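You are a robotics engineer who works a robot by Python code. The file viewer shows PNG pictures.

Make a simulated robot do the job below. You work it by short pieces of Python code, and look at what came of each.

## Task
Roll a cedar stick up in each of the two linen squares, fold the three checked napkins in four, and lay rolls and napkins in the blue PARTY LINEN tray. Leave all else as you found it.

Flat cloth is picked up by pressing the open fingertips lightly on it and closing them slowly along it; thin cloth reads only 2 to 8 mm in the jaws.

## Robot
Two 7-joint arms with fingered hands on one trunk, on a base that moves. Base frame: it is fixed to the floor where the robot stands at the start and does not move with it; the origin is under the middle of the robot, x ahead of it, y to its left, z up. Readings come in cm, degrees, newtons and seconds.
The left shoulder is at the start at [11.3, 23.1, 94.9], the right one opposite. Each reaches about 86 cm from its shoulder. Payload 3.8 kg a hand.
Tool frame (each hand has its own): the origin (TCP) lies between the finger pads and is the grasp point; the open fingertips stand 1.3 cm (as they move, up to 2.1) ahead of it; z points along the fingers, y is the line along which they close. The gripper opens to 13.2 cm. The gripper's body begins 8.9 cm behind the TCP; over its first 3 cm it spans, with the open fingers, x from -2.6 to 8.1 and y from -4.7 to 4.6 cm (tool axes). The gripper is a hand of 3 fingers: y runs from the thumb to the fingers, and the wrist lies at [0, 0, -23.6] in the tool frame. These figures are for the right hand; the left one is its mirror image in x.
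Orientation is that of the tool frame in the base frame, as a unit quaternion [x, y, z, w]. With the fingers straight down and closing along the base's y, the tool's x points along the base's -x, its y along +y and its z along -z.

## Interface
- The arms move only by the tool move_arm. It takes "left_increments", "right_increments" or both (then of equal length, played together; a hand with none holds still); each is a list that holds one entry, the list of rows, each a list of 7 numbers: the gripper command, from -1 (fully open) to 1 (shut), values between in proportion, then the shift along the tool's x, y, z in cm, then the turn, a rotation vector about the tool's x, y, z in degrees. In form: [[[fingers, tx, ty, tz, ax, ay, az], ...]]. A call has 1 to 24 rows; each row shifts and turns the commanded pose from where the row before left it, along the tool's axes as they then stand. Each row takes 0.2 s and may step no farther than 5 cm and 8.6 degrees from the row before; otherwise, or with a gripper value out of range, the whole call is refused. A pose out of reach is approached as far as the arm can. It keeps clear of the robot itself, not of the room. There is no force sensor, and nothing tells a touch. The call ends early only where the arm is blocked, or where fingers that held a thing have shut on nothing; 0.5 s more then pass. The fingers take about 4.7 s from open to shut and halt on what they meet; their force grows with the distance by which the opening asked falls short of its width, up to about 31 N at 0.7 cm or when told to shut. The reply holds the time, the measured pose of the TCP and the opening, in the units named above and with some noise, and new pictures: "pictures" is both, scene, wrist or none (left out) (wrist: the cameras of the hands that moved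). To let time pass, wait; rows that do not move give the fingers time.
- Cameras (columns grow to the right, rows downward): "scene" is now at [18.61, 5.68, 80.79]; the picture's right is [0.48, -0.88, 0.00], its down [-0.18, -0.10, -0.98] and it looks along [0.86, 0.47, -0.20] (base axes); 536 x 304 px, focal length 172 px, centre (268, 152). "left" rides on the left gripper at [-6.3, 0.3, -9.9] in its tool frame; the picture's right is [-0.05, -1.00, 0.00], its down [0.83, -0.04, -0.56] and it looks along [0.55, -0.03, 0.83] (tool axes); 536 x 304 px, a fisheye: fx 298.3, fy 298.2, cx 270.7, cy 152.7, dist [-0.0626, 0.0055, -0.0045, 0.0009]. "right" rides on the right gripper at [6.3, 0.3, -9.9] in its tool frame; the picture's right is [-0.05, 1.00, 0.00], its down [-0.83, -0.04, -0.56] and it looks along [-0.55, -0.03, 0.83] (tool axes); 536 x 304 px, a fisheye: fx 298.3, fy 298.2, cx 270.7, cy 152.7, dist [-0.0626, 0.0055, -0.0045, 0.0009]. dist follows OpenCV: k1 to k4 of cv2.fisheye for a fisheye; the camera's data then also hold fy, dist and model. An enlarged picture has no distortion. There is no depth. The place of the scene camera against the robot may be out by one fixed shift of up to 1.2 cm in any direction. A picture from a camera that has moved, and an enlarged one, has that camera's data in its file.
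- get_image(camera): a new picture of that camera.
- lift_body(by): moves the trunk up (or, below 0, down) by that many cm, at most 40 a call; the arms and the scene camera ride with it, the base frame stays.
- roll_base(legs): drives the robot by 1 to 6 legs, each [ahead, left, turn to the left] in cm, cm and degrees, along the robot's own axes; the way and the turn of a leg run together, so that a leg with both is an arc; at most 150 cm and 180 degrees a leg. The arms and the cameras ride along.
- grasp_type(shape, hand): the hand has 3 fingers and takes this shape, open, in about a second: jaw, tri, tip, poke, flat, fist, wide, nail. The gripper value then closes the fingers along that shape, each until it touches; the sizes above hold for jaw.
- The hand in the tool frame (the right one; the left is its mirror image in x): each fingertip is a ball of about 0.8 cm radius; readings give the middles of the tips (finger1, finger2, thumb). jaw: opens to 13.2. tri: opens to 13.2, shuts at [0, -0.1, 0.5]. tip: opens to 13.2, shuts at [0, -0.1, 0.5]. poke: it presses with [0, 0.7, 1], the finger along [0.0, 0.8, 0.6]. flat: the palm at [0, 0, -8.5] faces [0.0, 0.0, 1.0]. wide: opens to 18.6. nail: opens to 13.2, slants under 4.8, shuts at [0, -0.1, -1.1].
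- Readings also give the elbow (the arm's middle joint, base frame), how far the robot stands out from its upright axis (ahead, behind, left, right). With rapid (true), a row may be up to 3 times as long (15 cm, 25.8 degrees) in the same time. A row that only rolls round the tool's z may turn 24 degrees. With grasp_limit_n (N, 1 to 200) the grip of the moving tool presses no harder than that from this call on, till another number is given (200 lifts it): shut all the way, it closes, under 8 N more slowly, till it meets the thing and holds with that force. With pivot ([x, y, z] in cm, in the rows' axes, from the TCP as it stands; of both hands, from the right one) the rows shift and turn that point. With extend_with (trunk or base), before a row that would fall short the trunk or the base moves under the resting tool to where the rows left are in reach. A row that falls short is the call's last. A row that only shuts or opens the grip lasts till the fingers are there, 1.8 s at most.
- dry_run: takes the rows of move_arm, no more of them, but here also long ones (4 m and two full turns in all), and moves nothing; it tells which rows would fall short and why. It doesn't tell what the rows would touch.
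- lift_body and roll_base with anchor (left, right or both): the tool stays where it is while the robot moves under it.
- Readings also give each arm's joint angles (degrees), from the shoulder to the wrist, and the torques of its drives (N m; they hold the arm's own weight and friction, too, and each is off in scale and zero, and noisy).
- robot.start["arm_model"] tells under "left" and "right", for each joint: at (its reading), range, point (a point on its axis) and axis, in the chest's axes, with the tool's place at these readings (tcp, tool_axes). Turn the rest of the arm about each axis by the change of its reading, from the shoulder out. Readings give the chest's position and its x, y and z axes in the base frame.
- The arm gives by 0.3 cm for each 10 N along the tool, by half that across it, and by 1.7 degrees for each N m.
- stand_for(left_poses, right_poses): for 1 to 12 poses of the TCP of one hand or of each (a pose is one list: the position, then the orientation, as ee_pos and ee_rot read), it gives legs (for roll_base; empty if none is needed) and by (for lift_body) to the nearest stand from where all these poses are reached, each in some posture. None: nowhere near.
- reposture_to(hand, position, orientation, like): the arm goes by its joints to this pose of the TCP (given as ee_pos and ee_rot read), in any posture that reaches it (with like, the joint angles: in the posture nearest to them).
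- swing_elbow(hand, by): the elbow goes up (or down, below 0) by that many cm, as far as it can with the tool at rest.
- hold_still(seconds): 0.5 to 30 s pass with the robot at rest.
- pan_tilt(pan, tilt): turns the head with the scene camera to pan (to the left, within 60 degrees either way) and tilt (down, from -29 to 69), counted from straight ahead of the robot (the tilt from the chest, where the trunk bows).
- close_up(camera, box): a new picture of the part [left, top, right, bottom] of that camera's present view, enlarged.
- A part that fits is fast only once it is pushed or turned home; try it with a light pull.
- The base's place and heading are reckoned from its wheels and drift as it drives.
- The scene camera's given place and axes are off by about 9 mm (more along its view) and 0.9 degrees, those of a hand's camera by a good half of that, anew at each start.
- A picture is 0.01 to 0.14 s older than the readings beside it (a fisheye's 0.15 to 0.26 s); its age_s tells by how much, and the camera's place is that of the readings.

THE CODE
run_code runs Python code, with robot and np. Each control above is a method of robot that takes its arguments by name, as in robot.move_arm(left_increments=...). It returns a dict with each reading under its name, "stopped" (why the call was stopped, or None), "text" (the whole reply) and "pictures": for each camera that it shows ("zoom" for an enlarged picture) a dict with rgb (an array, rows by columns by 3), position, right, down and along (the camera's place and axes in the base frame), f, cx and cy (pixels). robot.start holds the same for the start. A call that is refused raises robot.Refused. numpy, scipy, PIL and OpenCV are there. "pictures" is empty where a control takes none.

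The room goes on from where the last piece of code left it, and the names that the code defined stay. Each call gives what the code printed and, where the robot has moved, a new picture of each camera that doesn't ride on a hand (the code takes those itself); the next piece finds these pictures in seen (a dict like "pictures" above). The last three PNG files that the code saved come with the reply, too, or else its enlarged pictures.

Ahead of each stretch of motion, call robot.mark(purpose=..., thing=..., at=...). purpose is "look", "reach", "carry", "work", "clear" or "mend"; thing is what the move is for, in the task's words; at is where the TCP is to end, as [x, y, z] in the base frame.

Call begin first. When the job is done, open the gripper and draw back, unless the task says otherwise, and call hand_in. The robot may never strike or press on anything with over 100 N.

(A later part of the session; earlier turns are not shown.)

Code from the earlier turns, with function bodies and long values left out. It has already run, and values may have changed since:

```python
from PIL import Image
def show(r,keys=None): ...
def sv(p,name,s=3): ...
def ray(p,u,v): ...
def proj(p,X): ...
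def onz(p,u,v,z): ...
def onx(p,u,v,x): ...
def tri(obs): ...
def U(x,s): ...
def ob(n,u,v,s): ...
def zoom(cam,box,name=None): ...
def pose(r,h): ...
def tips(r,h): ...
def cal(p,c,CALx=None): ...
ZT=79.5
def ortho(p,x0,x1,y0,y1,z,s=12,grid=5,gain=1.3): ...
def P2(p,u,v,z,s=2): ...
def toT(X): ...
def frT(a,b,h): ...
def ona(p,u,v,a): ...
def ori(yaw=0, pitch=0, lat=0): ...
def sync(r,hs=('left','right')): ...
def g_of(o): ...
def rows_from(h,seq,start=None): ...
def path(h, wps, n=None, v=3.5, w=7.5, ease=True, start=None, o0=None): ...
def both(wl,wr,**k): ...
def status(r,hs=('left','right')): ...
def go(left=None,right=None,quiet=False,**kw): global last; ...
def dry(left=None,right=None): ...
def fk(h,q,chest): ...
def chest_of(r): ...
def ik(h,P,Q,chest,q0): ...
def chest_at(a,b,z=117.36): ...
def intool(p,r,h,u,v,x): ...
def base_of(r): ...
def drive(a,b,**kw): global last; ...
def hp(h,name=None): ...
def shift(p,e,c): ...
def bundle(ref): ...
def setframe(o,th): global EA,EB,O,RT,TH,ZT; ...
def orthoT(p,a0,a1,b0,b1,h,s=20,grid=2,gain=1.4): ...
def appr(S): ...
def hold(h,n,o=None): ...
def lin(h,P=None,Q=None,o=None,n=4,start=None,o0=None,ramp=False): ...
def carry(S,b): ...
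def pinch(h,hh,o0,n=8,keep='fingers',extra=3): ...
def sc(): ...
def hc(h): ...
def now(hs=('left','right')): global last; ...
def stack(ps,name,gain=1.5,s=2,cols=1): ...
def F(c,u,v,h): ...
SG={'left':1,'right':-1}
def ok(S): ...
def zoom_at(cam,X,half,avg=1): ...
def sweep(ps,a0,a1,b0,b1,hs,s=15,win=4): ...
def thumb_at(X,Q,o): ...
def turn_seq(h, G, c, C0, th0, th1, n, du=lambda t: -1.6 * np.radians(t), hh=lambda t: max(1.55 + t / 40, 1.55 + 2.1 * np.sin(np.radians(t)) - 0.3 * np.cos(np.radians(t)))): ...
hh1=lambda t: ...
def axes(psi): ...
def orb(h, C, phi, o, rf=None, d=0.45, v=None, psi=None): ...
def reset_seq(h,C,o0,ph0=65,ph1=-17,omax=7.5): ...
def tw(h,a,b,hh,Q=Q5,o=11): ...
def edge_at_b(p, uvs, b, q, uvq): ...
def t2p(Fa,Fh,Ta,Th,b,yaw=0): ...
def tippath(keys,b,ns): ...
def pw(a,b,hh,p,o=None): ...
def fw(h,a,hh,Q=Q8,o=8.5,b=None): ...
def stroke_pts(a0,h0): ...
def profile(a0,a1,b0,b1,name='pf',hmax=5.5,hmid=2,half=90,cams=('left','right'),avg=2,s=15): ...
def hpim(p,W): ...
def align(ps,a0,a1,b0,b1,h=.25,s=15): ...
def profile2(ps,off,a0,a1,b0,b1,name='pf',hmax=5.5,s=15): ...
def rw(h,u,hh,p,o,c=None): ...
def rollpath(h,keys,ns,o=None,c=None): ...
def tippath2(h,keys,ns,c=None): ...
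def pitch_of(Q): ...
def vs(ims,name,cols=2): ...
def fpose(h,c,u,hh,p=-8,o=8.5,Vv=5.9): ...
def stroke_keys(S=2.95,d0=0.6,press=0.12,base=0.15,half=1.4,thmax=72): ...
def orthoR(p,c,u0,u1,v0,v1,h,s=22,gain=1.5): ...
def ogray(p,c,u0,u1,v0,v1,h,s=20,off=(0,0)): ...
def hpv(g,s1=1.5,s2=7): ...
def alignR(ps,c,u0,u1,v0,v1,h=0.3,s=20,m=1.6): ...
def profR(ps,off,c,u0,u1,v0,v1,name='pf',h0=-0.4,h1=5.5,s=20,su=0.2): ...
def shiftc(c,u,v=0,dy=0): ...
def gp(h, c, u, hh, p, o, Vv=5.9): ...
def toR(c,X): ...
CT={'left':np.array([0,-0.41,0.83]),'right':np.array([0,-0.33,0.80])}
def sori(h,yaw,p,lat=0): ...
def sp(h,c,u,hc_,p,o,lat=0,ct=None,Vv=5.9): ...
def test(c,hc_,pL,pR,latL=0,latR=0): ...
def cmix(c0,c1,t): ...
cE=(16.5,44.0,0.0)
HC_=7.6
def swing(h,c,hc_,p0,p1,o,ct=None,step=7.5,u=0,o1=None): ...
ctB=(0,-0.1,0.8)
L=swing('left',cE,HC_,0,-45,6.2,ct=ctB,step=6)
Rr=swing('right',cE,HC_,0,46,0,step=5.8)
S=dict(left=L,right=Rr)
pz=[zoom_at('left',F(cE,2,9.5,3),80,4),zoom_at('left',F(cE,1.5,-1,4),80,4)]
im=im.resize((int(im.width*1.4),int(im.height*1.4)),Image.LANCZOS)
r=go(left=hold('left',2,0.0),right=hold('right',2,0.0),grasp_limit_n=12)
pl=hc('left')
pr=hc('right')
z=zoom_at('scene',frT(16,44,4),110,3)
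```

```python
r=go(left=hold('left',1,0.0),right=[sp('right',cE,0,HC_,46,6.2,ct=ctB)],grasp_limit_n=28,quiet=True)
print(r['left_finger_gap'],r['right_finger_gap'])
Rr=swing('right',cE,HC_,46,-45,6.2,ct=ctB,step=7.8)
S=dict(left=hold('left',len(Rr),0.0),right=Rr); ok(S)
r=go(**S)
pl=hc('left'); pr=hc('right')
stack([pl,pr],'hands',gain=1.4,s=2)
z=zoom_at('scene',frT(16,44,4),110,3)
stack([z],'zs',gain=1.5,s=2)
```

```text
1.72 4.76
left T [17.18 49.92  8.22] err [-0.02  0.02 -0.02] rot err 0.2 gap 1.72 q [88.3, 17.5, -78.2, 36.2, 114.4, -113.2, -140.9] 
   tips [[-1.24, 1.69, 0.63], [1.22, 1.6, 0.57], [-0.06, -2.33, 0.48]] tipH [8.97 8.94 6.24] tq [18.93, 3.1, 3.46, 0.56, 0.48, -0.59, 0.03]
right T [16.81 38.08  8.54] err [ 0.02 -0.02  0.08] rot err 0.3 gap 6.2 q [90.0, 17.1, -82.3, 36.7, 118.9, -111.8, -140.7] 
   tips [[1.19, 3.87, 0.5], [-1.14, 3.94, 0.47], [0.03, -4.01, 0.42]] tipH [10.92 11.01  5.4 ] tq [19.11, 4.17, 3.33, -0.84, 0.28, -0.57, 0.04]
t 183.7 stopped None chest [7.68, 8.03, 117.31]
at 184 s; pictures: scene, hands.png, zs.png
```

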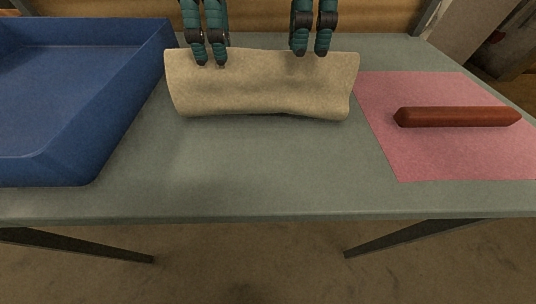

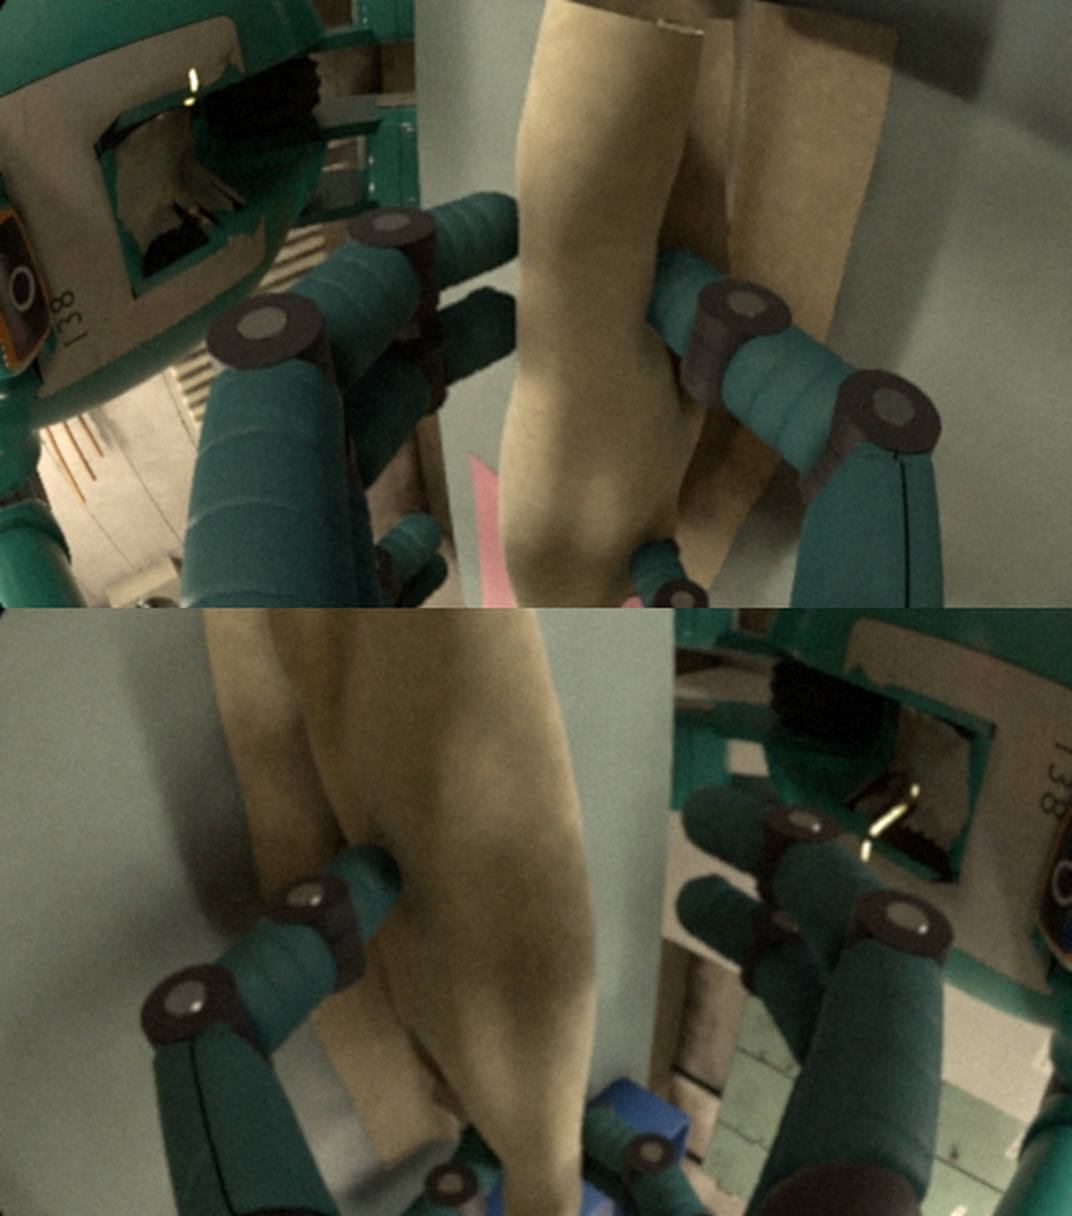

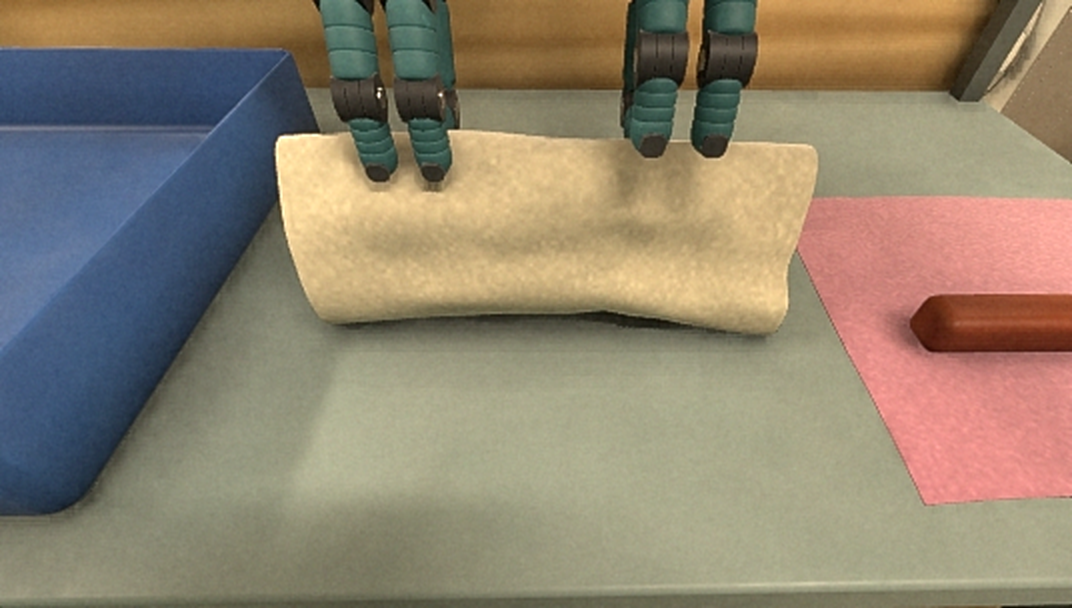

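```python
r=go(left=hold('left',2,0.0),right=hold('right',2,0.0),grasp_limit_n=20)
pl=hc('left'); pr=hc('right')
stack([pl,pr],'hands',gain=1.5,s=2)
pz=[zoom_at('left',F(cE,2,9.5,3),80,4),zoom_at('left',F(cE,1.5,-1,3),80,4),zoom_at('right',F(cE,2,-9.5,3),80,4),zoom_at('right',F(cE,1.5,1,3),80,4)]
stack(pz,'val',gain=2.1,s=1,cols=2)
```

```text
left T [17.19 49.98  8.19] err [-0.    0.08 -0.05] rot err 0.2 gap 1.72 q [88.3, 17.5, -78.2, 36.2, 114.4, -113.2, -140.8] 
   tips [[-1.24, 1.69, 0.63], [1.23, 1.64, 0.63], [-0.06, -2.33, 0.48]] tipH [8.94 8.9  6.2 ] tq [19.54, 2.62, 3.75, 0.67, 0.62, -0.61, 0.04]
right T [16.86 38.11  8.52] err [0.06 0.01 0.06] rot err 0.2 gap 1.9 q [90.0, 17.2, -82.3, 36.9, 118.8, -111.7, -140.6] 
   tips [[1.17, 1.39, 0.59], [-1.23, 1.47, 0.62], [-0.01, -2.64, 0.51]] tipH [9.08 9.12 6.29] tq [18.64, 4.72, 3.6, -0.42, 0.38, -0.35, 0.1]
t 186.8 stopped None chest [7.7, 8.08, 117.3]
at 187 s; pictures: scene, hands.png, val.png
```

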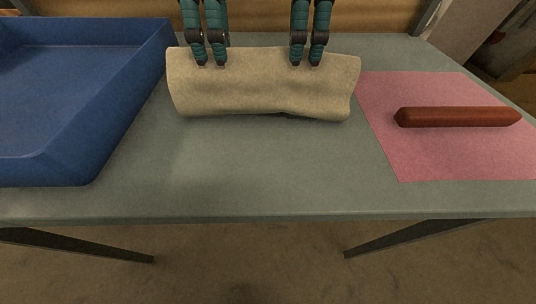

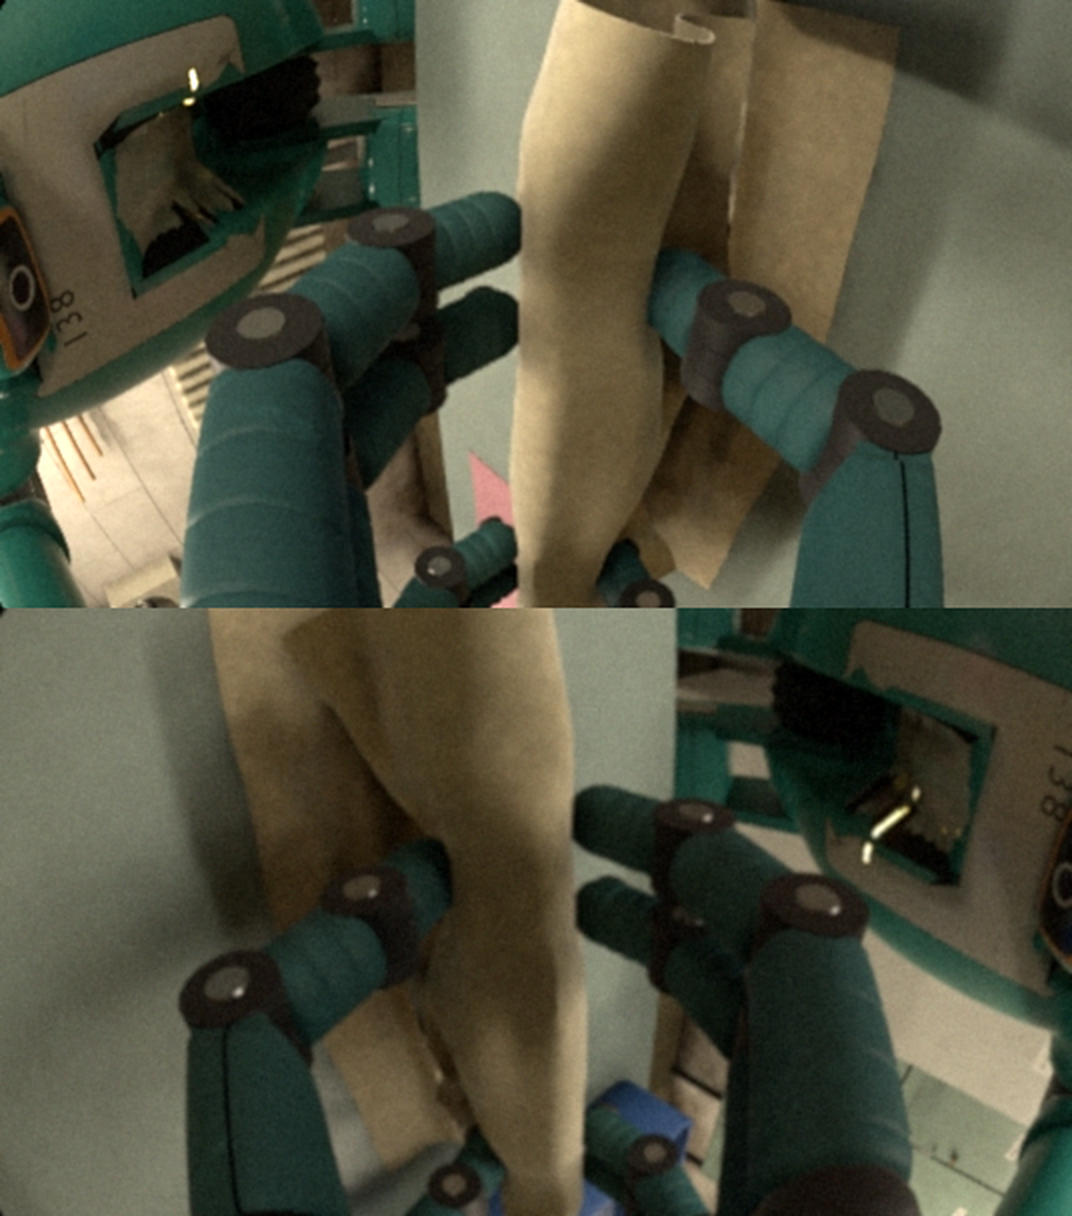

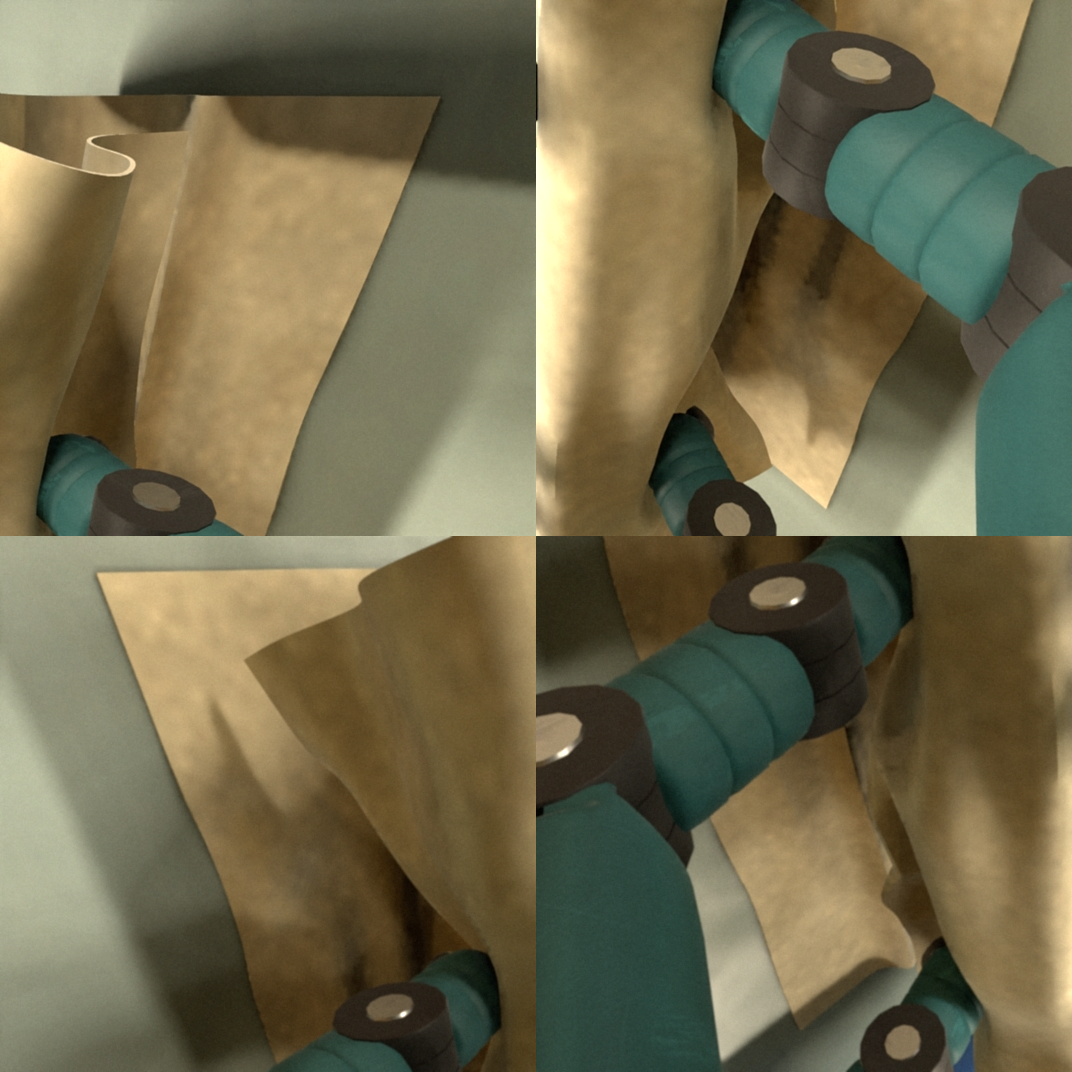

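```python
def T2(*obs):
    o=tri(list(obs)); X=o[0] if isinstance(o,tuple) else o
    return np.round(toR(cE,X),2), (np.round(o[1],2) if isinstance(o,tuple) else None)
print('flap R',T2((pz[2],245,124),(pz[1],234,467)))
print('flap L',T2((pz[0],188,131),(pz[3],349,354)))
print('tail R',T2((pz[2],98,37),(pz[1],291,508)))
print('tail L',T2((pz[0],439,97),(pz[3],263,492)))
for u,v in [(188,131),(160,260),(137,400),(135,460)]:
    print([np.round(toR(cE,onz(pz[0],u,v,ZT+hh)),1) for hh in (2,3,4,5)])
ps_=zoom_at('scene',frT(16,44,4),110,3)
for u in (170,230,280,340,385):
    print(u,[np.round(toR(cE,onz(ps_,u,{170:160,230:156,280:156,340:161,385:165}[u],ZT+hh)),1) for hh in (0.5,1,2)])
```

```text
flap R (array([  2.5 , -11.4 ,   1.19]), array([0.26, 0.26]))
flap L (array([-0.82, 11.01, -1.05]), array([0.02, 0.02]))
tail R (array([  4.16, -12.85,   0.09]), array([0.3, 0.3]))
tail L (array([ 3.97, 12.03,  0.43]), array([0.17, 0.17]))
[array([ 0.6, 11.2,  2. ]), array([ 1.1, 11.3,  3. ]), array([ 1.6, 11.4,  4. ]), array([ 2. , 11.5,  5. ])]
[array([0.7, 8.8, 2. ]), array([1.2, 9.1, 3. ]), array([1.6, 9.3, 4. ]), array([2.1, 9.6, 5. ])]
[array([1. , 5.7, 2. ]), array([1.4, 6.2, 3. ]), array([1.9, 6.6, 4. ]), array([2.3, 7.1, 5. ])]
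[array([1.3, 4.2, 2. ]), array([1.8, 4.8, 3. ]), array([2.2, 5.4, 4. ]), array([2.6, 5.9, 5. ])]
170 [array([-2.1, 11. ,  0.5]), array([-2.6, 10.7,  1. ]), array([-3.8, 10. ,  2. ])]
230 [array([-1.4,  4.5,  0.5]), array([-2. ,  4.3,  1. ]), array([-3.2,  4. ,  2. ])]
280 [array([-1.4, -1.2,  0.5]), array([-2. , -1.2,  1. ]), array([-3.2, -1.2,  2. ])]
340 [array([-2.2, -7.9,  0.5]), array([-2.8, -7.7,  1. ]), array([-3.9, -7.3,  2. ])]
385 [array([ -2.9, -12.8,   0.5]), array([ -3.5, -12.4,   1. ]), array([ -4.5, -11.8,   2. ])]
at 187 s; pictures: 665_zoom.png, 666_zoom.png, 667_zoom.png
```

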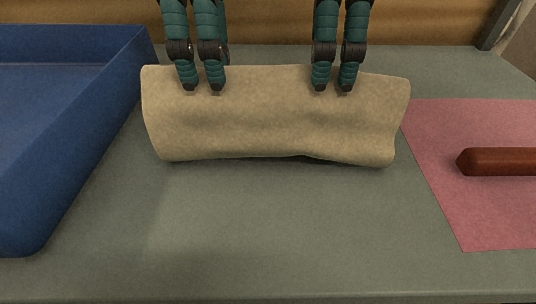

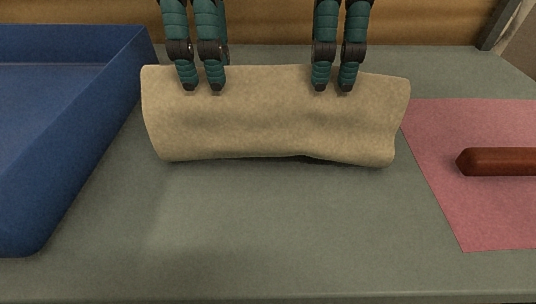

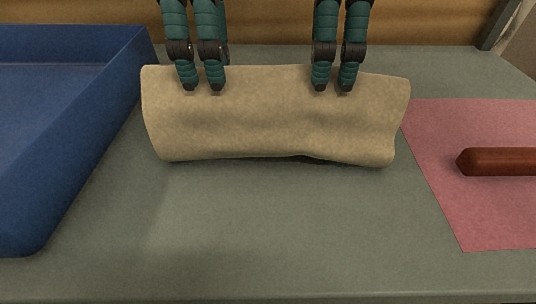

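```python
CT['right']=np.array([0,-0.5,0.8]); CT['left']=np.array([0,-0.3,0.8])
r=go(left=[sp('left',cE,0,HC_,-45,6.4,ct=ctB)],right=hold('right',1,0.0),grasp_limit_n=28,quiet=True)
print(r['left_finger_gap'],r['right_finger_gap'])
n=12
hs2=np.linspace(HC_,10.0,n+1)[1:]; pp=np.linspace(-45,45,n+1)[1:]
cE2=(16.5,44.0,0.0)
L=[sp('left',cE2,0,hs2[i],-45,6.4,ct=ctB) for i in range(n)]
Rr=[sp('right',cE2,0,hs2[i],pp[i],0) for i in range(n)]
S=dict(left=L,right=Rr); ok(S)
r=go(**S)
pl=hc('left'); pr=hc('right')
stack([pl,pr],'hands',gain=1.5,s=2)
z=zoom_at('scene',frT(16,44,5),110,3)
stack([z],'zs',gain=1.5,s=2)
```

```text
6.44 1.92
left T [17.19 49.97 10.6 ] err [-0.01  0.07 -0.04] rot err 0.2 gap 6.4 q [90.6, 20.3, -79.4, 40.6, 118.1, -113.4, -138.1] 
   tips [[-1.22, 4.02, 0.46], [1.28, 4.06, 0.5], [-0.01, -4.06, 0.45]] tipH [13.11 13.11  7.42] tq [18.87, 3.45, 3.84, 0.62, 0.36, -0.57, 0.07]
right T [15.36 38.11 10.46] err [-0.02  0.01  0.03] rot err 0.4 gap 1.96 q [98.3, 37.7, -101.7, 132.7, 33.5, -92.0, -54.5] 
   tips [[1.17, 1.39, 0.59], [-1.23, 1.47, 0.62], [0.04, -2.3, 0.38]] tipH [ 9.06  8.97 11.82] tq [13.54, 4.35, 5.59, 0.01, -0.58, -0.43, 0.03]
t 191.0 stopped None chest [7.72, 8.12, 117.29]
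at 191 s; pictures: scene, hands.png, zs.png
```

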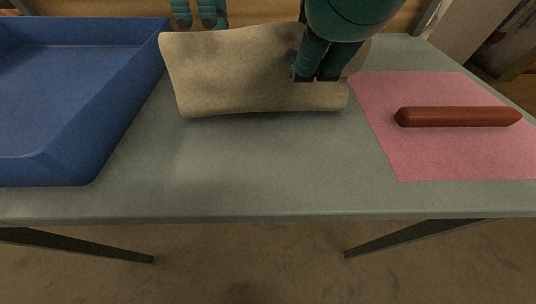

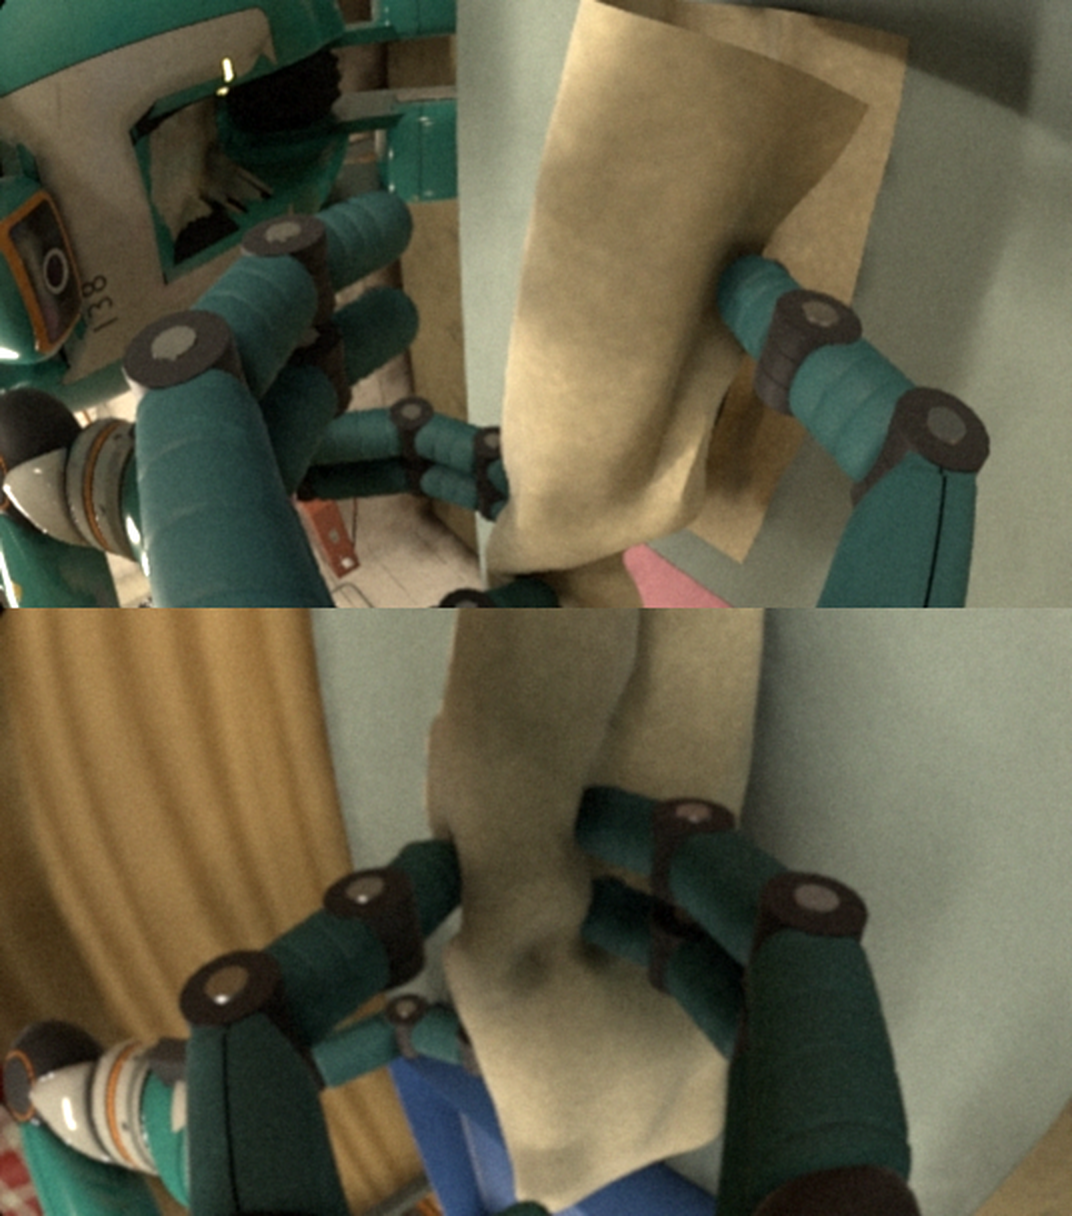

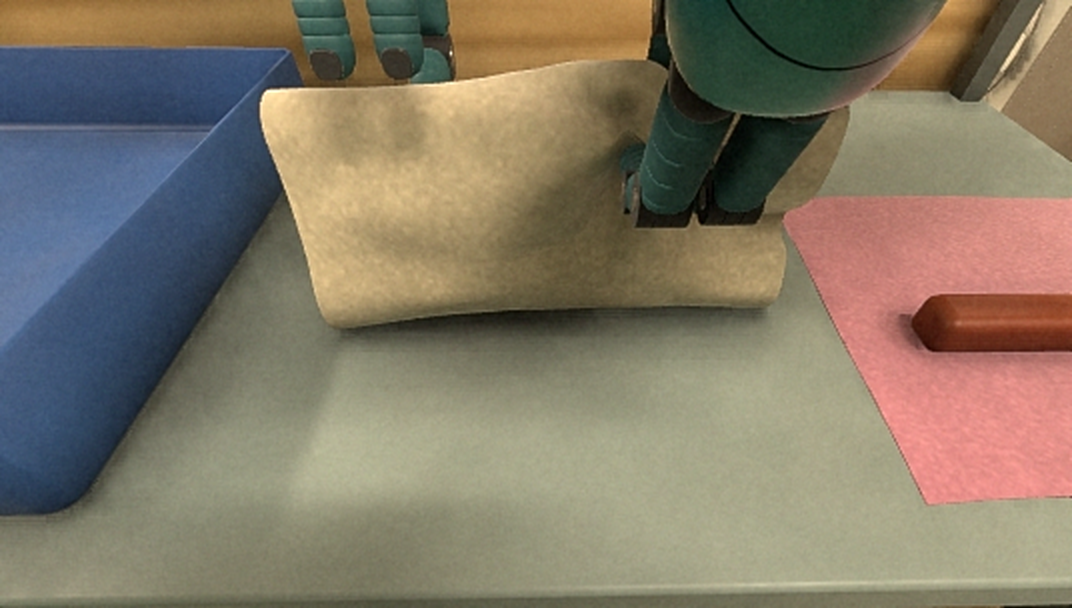

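```python
r=go(left=hold('left',2,0.0),right=hold('right',2,0.0),grasp_limit_n=28)
pl=hc('left'); pr=hc('right')
stack([pl,pr],'hands',gain=1.5,s=2)
z=zoom_at('scene',frT(16,44,5),110,3)
stack([z],'zs',gain=1.5,s=2)
```

```text
left T [17.19 49.96 10.52] err [-0.01  0.06 -0.12] rot err 0.2 gap 2.4 q [90.6, 20.2, -79.4, 40.5, 118.1, -113.5, -138.1] 
   tips [[-1.18, 1.64, 0.58], [1.17, 1.66, 0.5], [-0.03, -2.31, 0.41]] tipH [11.27 11.34  8.6 ] tq [19.92, 3.33, 3.79, 0.5, 0.49, -0.71, 0.08]
right T [15.4  38.15 10.48] err [0.02 0.05 0.05] rot err 0.2 gap 1.98 q [98.3, 37.9, -101.4, 132.5, 33.9, -91.7, -54.8] 
   tips [[1.17, 1.39, 0.59], [-1.21, 1.5, 0.42], [0.04, -2.29, 0.27]] tipH [ 9.08  9.12 11.91] tq [13.56, 4.21, 4.7, 0.26, -0.38, -0.46, 0.04]
t 194.5 stopped None chest [7.72, 8.11, 117.29]
at 195 s; pictures: scene, hands.png, zs.png
```

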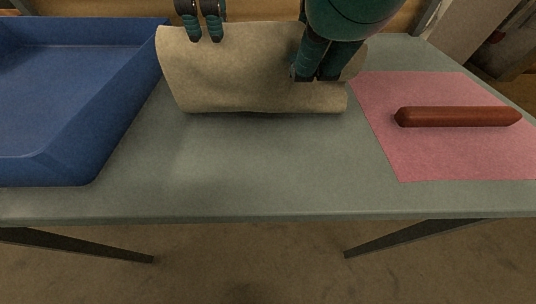

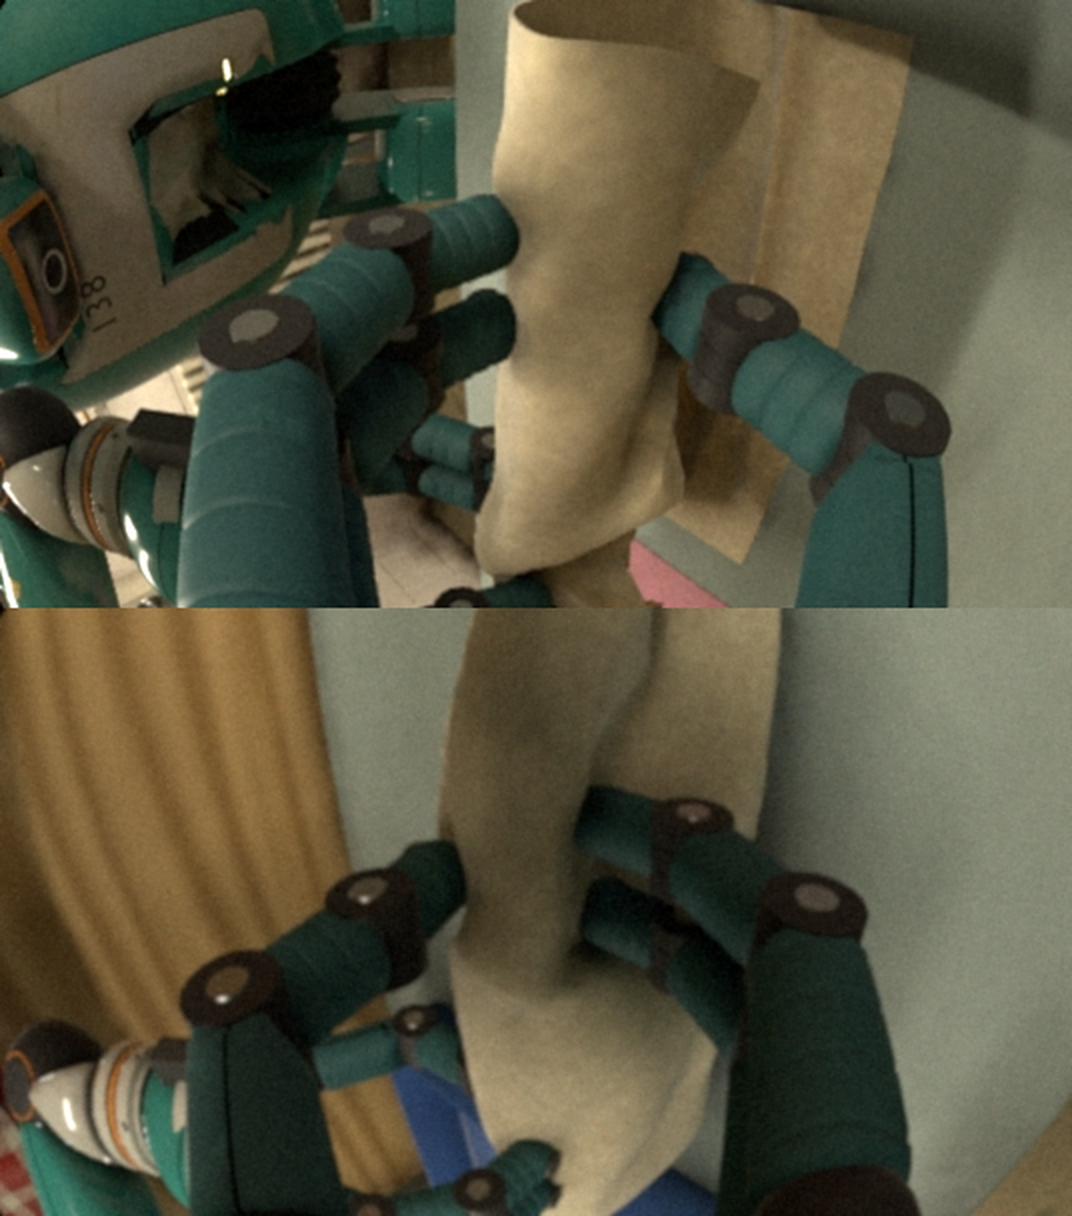

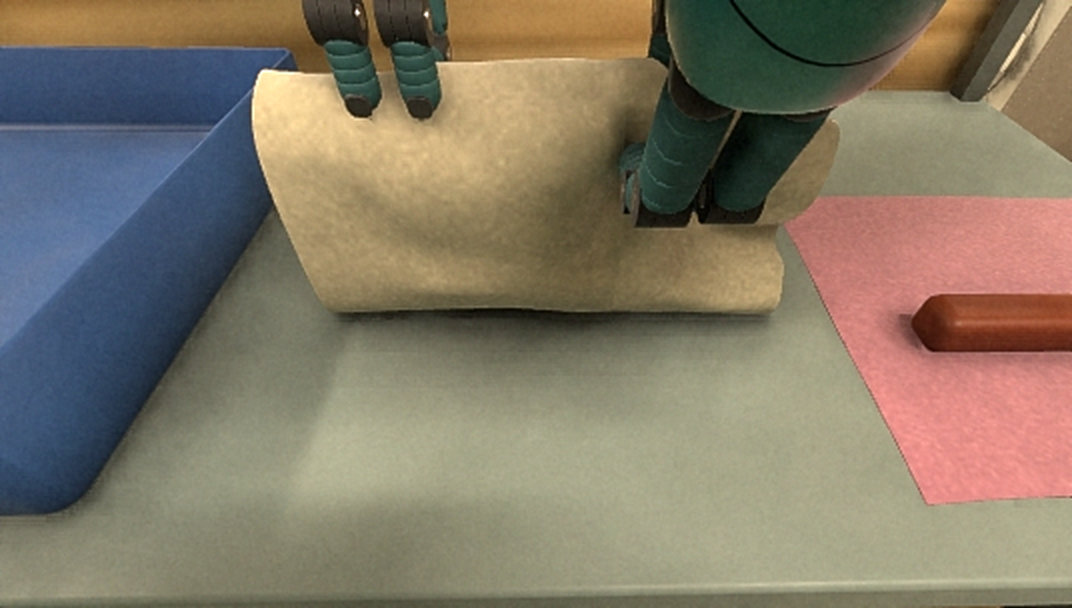

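```python
HC_=10.0
r=go(left=hold('left',1,0.0),right=[sp('right',cE,0,HC_,45,6.4,ct=(0,-0.3,0.8))],grasp_limit_n=28,quiet=True)
print(r['left_finger_gap'],r['right_finger_gap'])
Rr=swing('right',cE,HC_,45,-45,6.4,ct=ctB,step=7.8)
S=dict(left=hold('left',len(Rr),0.0),right=Rr); ok(S)
r=go(**S)
pl=hc('left'); pr=hc('right')
stack([pl,pr],'hands',gain=1.5,s=2)
z=zoom_at('scene',frT(16,44,5),110,3)
stack([z],'zs',gain=1.5,s=2)
```

```text
2.4 4.12
left T [17.19 49.96 10.55] err [-0.01  0.06 -0.09] rot err 0.2 gap 2.4 q [90.6, 20.2, -79.4, 40.5, 118.1, -113.5, -138.1] 
   tips [[-1.15, 1.61, 0.49], [1.17, 1.66, 0.5], [0.0, -2.27, 0.42]] tipH [11.34 11.37  8.65] tq [19.49, 3.51, 4.01, 0.46, 0.51, -0.6, 0.02]
right T [16.83 38.09 10.94] err [ 0.04 -0.01  0.08] rot err 0.2 gap 6.42 q [92.7, 19.5, -84.3, 40.4, 122.9, -112.1, -138.6] 
   tips [[1.22, 3.98, 0.5], [-1.21, 4.07, 0.5], [-0.01, -4.13, 0.38]] tipH [13.41 13.48  7.74] tq [18.88, 5.19, 3.6, -0.6, 0.3, -0.4, 0.11]
t 198.4 stopped None chest [7.72, 8.11, 117.29]
at 198 s; pictures: scene, hands.png, zs.png
```

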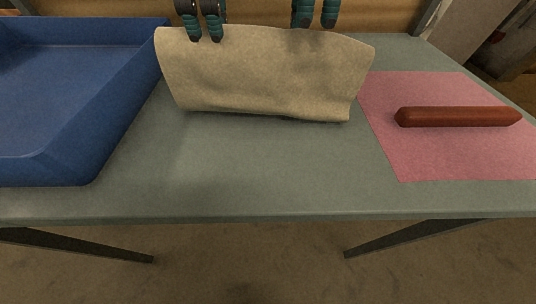

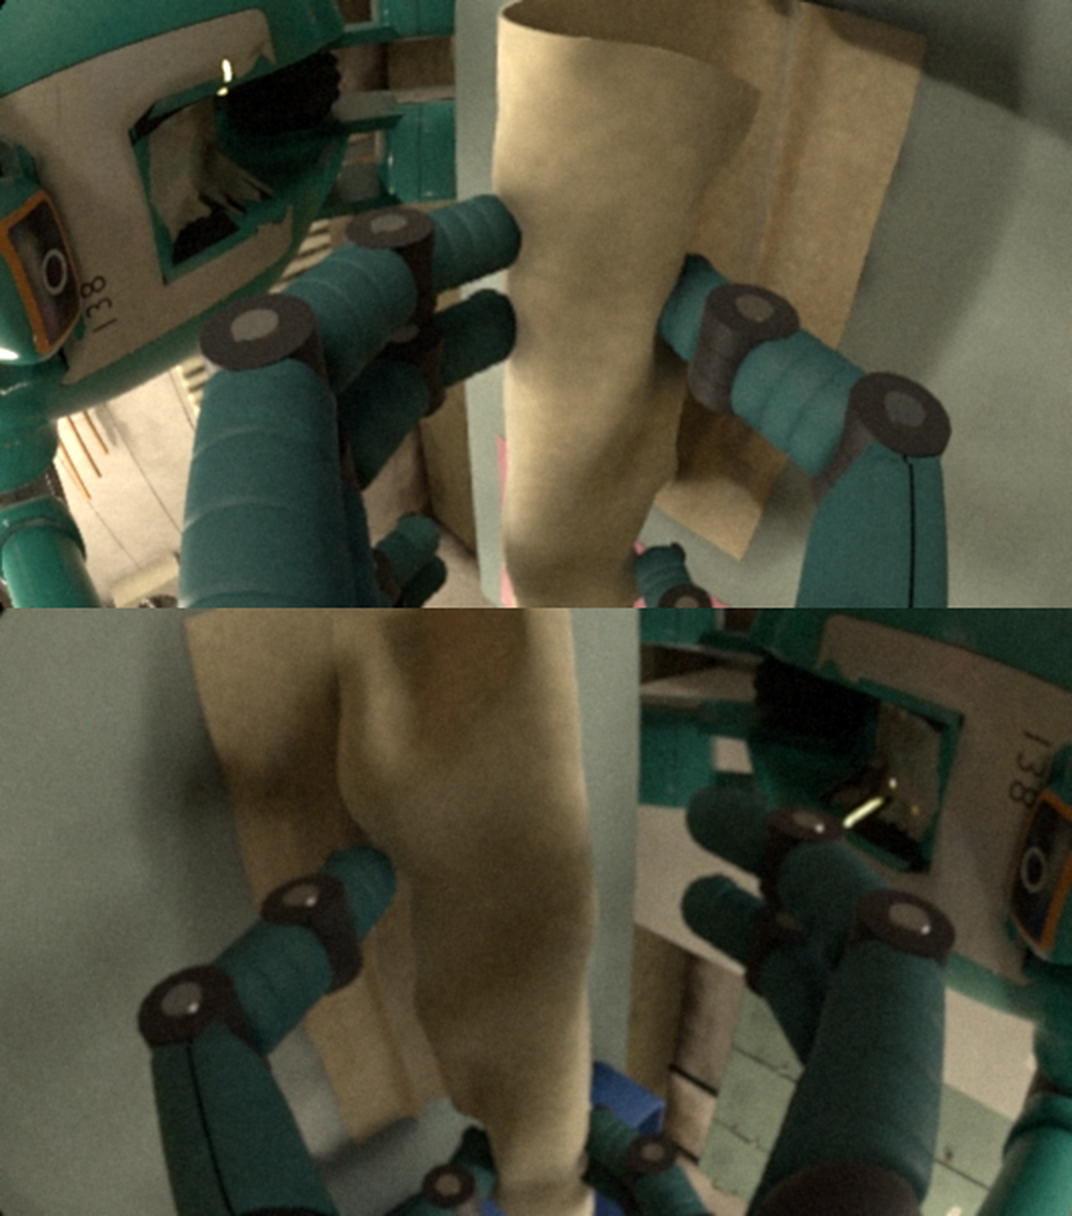

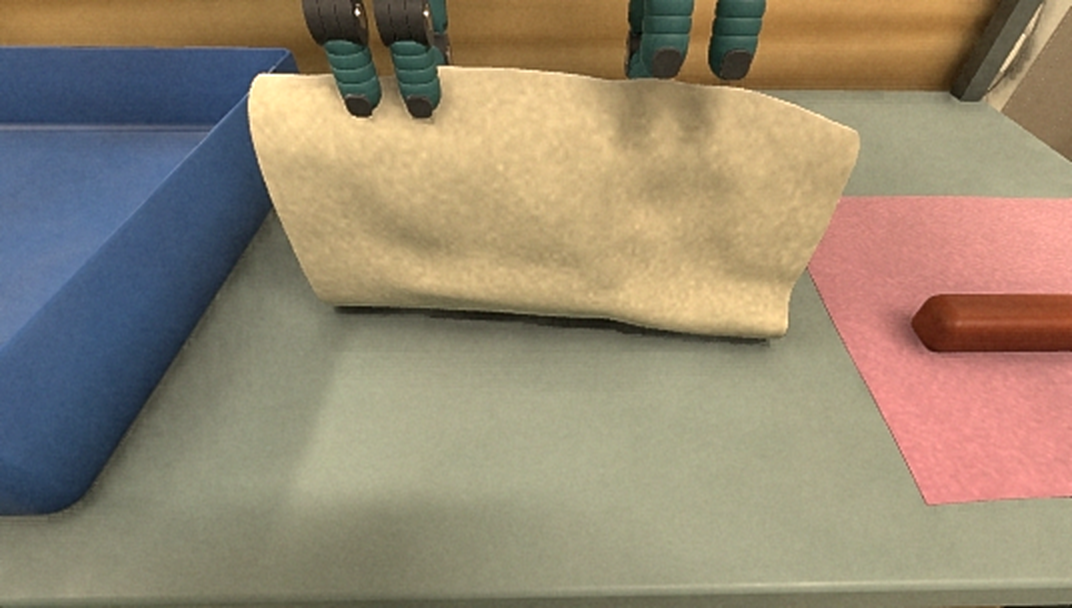

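```python
r=go(left=hold('left',2,0.0),right=hold('right',2,0.0),grasp_limit_n=18)
pl=hc('left'); pr=hc('right')
pz=[zoom_at('left',F(cE,2,9.5,7),80,4),zoom_at('left',F(cE,1.5,-1,7),80,4),zoom_at('right',F(cE,2,-9,7),80,4),zoom_at('right',F(cE,1.5,1,7),80,4)]
stack([pl,pr],'hands',gain=1.5,s=2)
stack(pz,'val',gain=2.1,s=1,cols=2)
```

```text
left T [17.19 49.96 10.52] err [-0.01  0.06 -0.12] rot err 0.2 gap 2.36 q [90.6, 20.2, -79.4, 40.5, 118.0, -113.4, -138.1] 
   tips [[-1.16, 1.68, 0.43], [1.17, 1.64, 0.6], [0.0, -2.27, 0.42]] tipH [11.4  11.25  8.62] tq [19.53, 3.83, 4.17, 0.85, 0.68, -0.57, 0.08]
right T [16.88 38.06 10.94] err [ 0.09 -0.04  0.08] rot err 0.1 gap 2.32 q [92.8, 19.6, -84.3, 40.6, 122.8, -111.9, -138.5] 
   tips [[1.15, 1.17, 0.52], [-1.13, 1.36, 0.67], [0.01, -2.89, 0.45]] tipH [11.4  11.43  8.58] tq [18.18, 4.82, 3.89, -1.23, 0.34, -0.36, 0.09]
t 201.5 stopped None chest [7.72, 8.11, 117.29]
at 202 s; pictures: scene, hands.png, val.png
```

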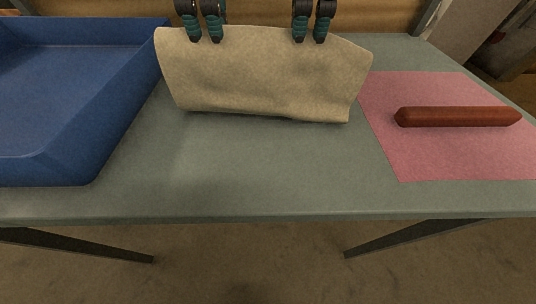

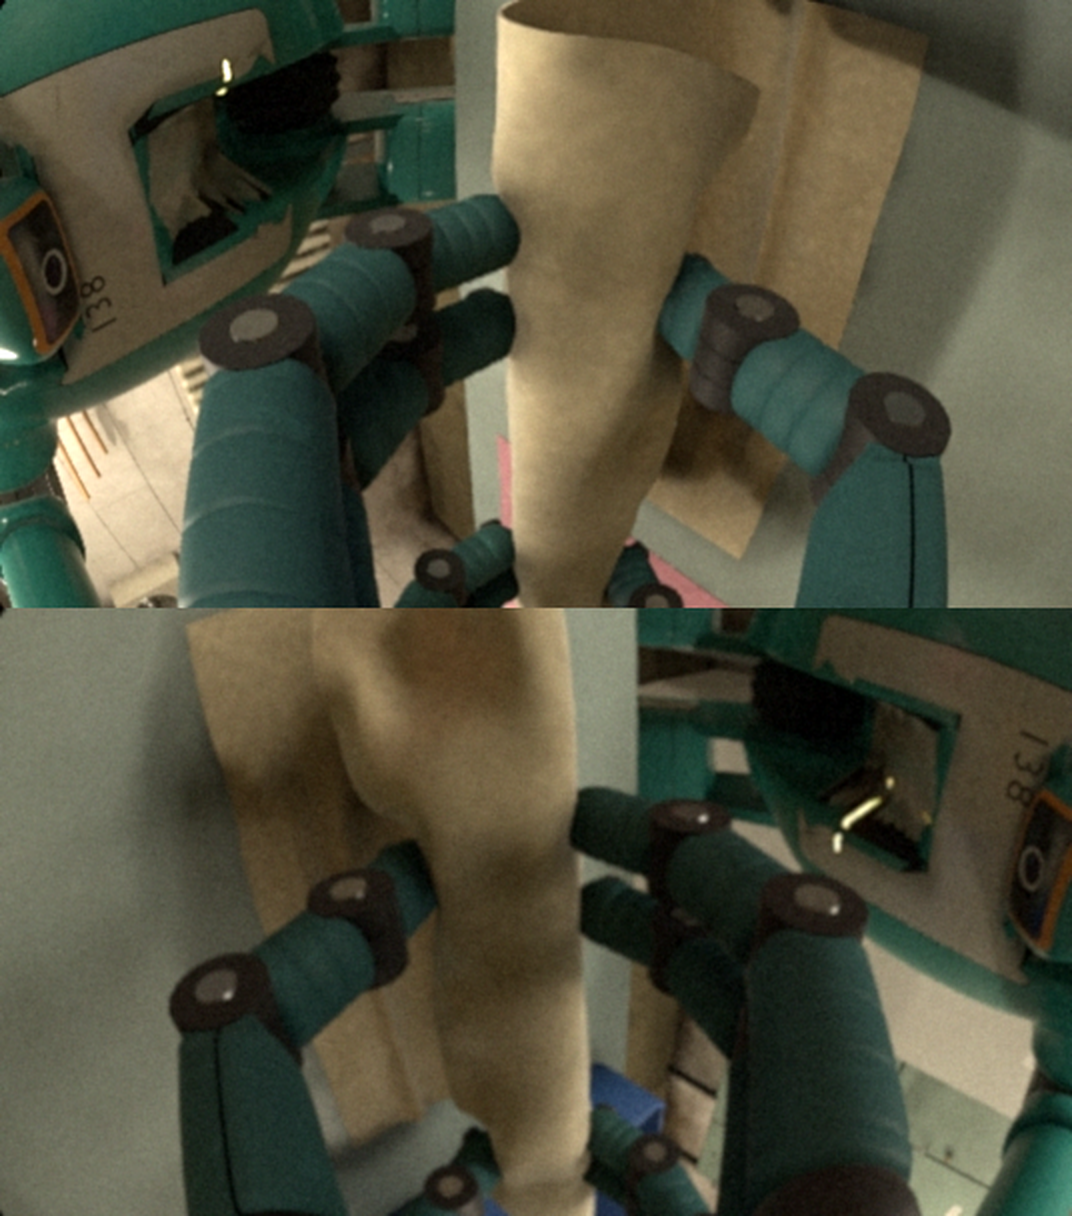

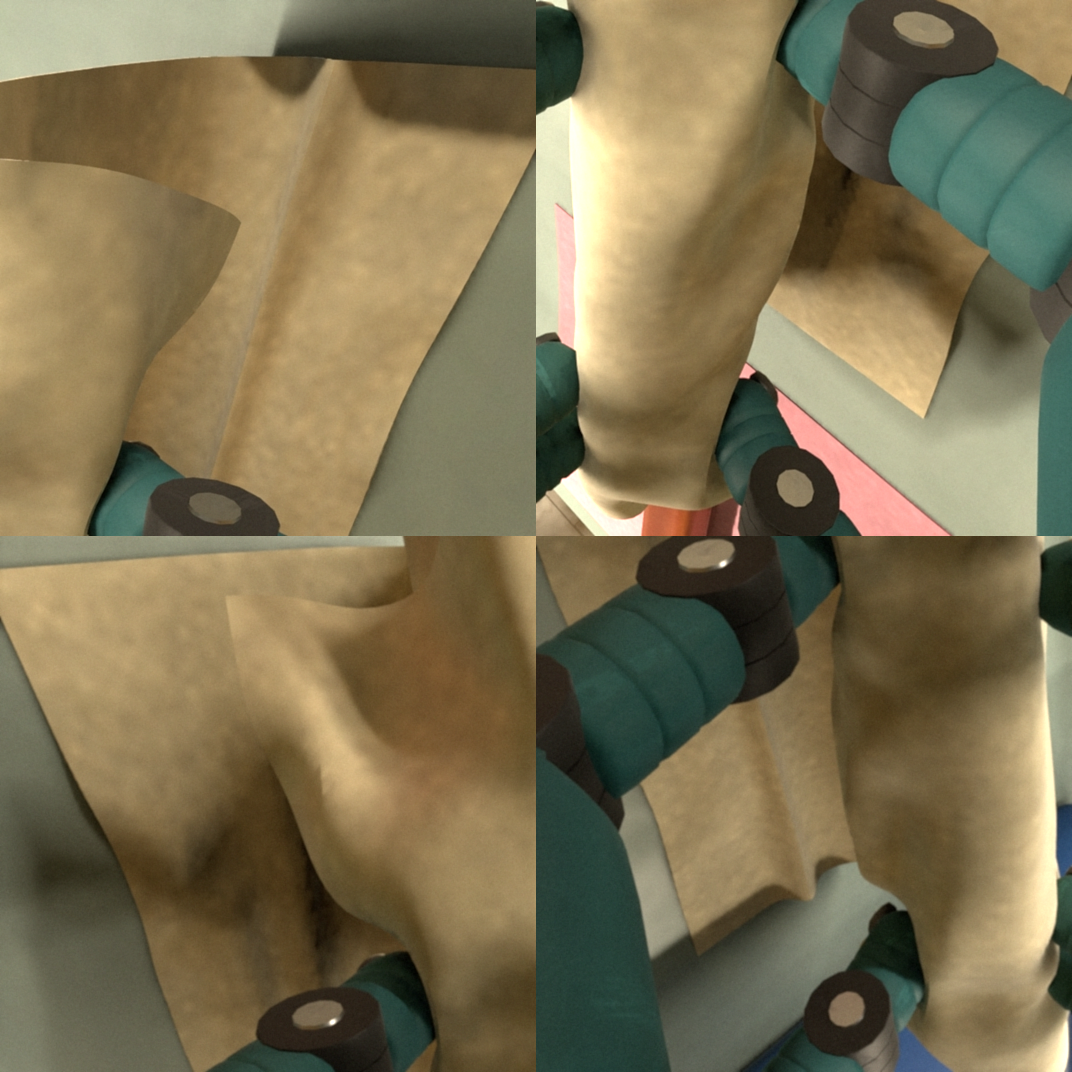

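```python
CT['left']=np.array([0,-0.31,0.8]); CT['right']=np.array([0,-0.8,0.9])
robot.mark(purpose='work',thing='beige linen roll',at=list(F(cE,-8.5,0,2.6)))
K=[(-2.5,8.3,-42),(-6.0,5.3,-36),(-8.6,3.1,-30),(-8.7,2.05,-26)]
W={h:[sp(h,cE,k[0],k[1],k[2],0) for k in K] for h in SG}
S=both(W['left'],W['right'],v=1.2,w=5)
print(len(S['left'])); ok(S)
r=go(**S)
c6=shiftc(cE,-8.7)
pl=hc('left'); pr=hc('right')
pz=[zoom_at('left',F(c6,2,9,1),80,4),zoom_at('left',F(c6,1.5,-1,1),80,4),zoom_at('right',F(c6,2,-9,1),80,4),zoom_at('right',F(c6,1.5,1,1),80,4)]
stack([pl,pr],'hands',gain=1.5,s=2)
stack(pz,'val',gain=2.0,s=1,cols=2)
vs([orthoR(p,c6,-6,16,-15,15,0.3,gain=1.7) for p in (pl,pr)],'ort')
```

```text
13
left T [ 7.97 49.98  3.13] err [-0.1   0.08  0.23] rot err 0.2 gap 2.38 q [82.4, 38.1, -82.0, 93.3, 103.4, -84.4, -110.6] 
   tips [[-1.2, 1.85, 0.53], [1.27, 1.8, 0.57], [-0.01, -2.14, 0.26]] tipH [3.46 3.41 1.96] tq [14.65, 1.92, 4.48, 0.57, -0.6, 0.26, 0.08]
right T [ 7.29 38.07  3.77] err [ 0.02 -0.03  0.34] rot err 0.3 gap 2.26 q [89.0, 37.6, -89.6, 94.3, 108.9, -78.8, -110.5] 
   tips [[1.24, 1.35, 0.48], [-1.13, 1.36, 0.67], [0.01, -2.73, 0.39]] tipH [3.93 3.76 2.23] tq [14.25, 3.44, 4.91, -0.33, -0.36, 0.82, 0.05]
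t 204.6 stopped None chest [7.57, 8.08, 117.35]
at 205 s; pictures: scene, hands.png, val.png, ort.png
```

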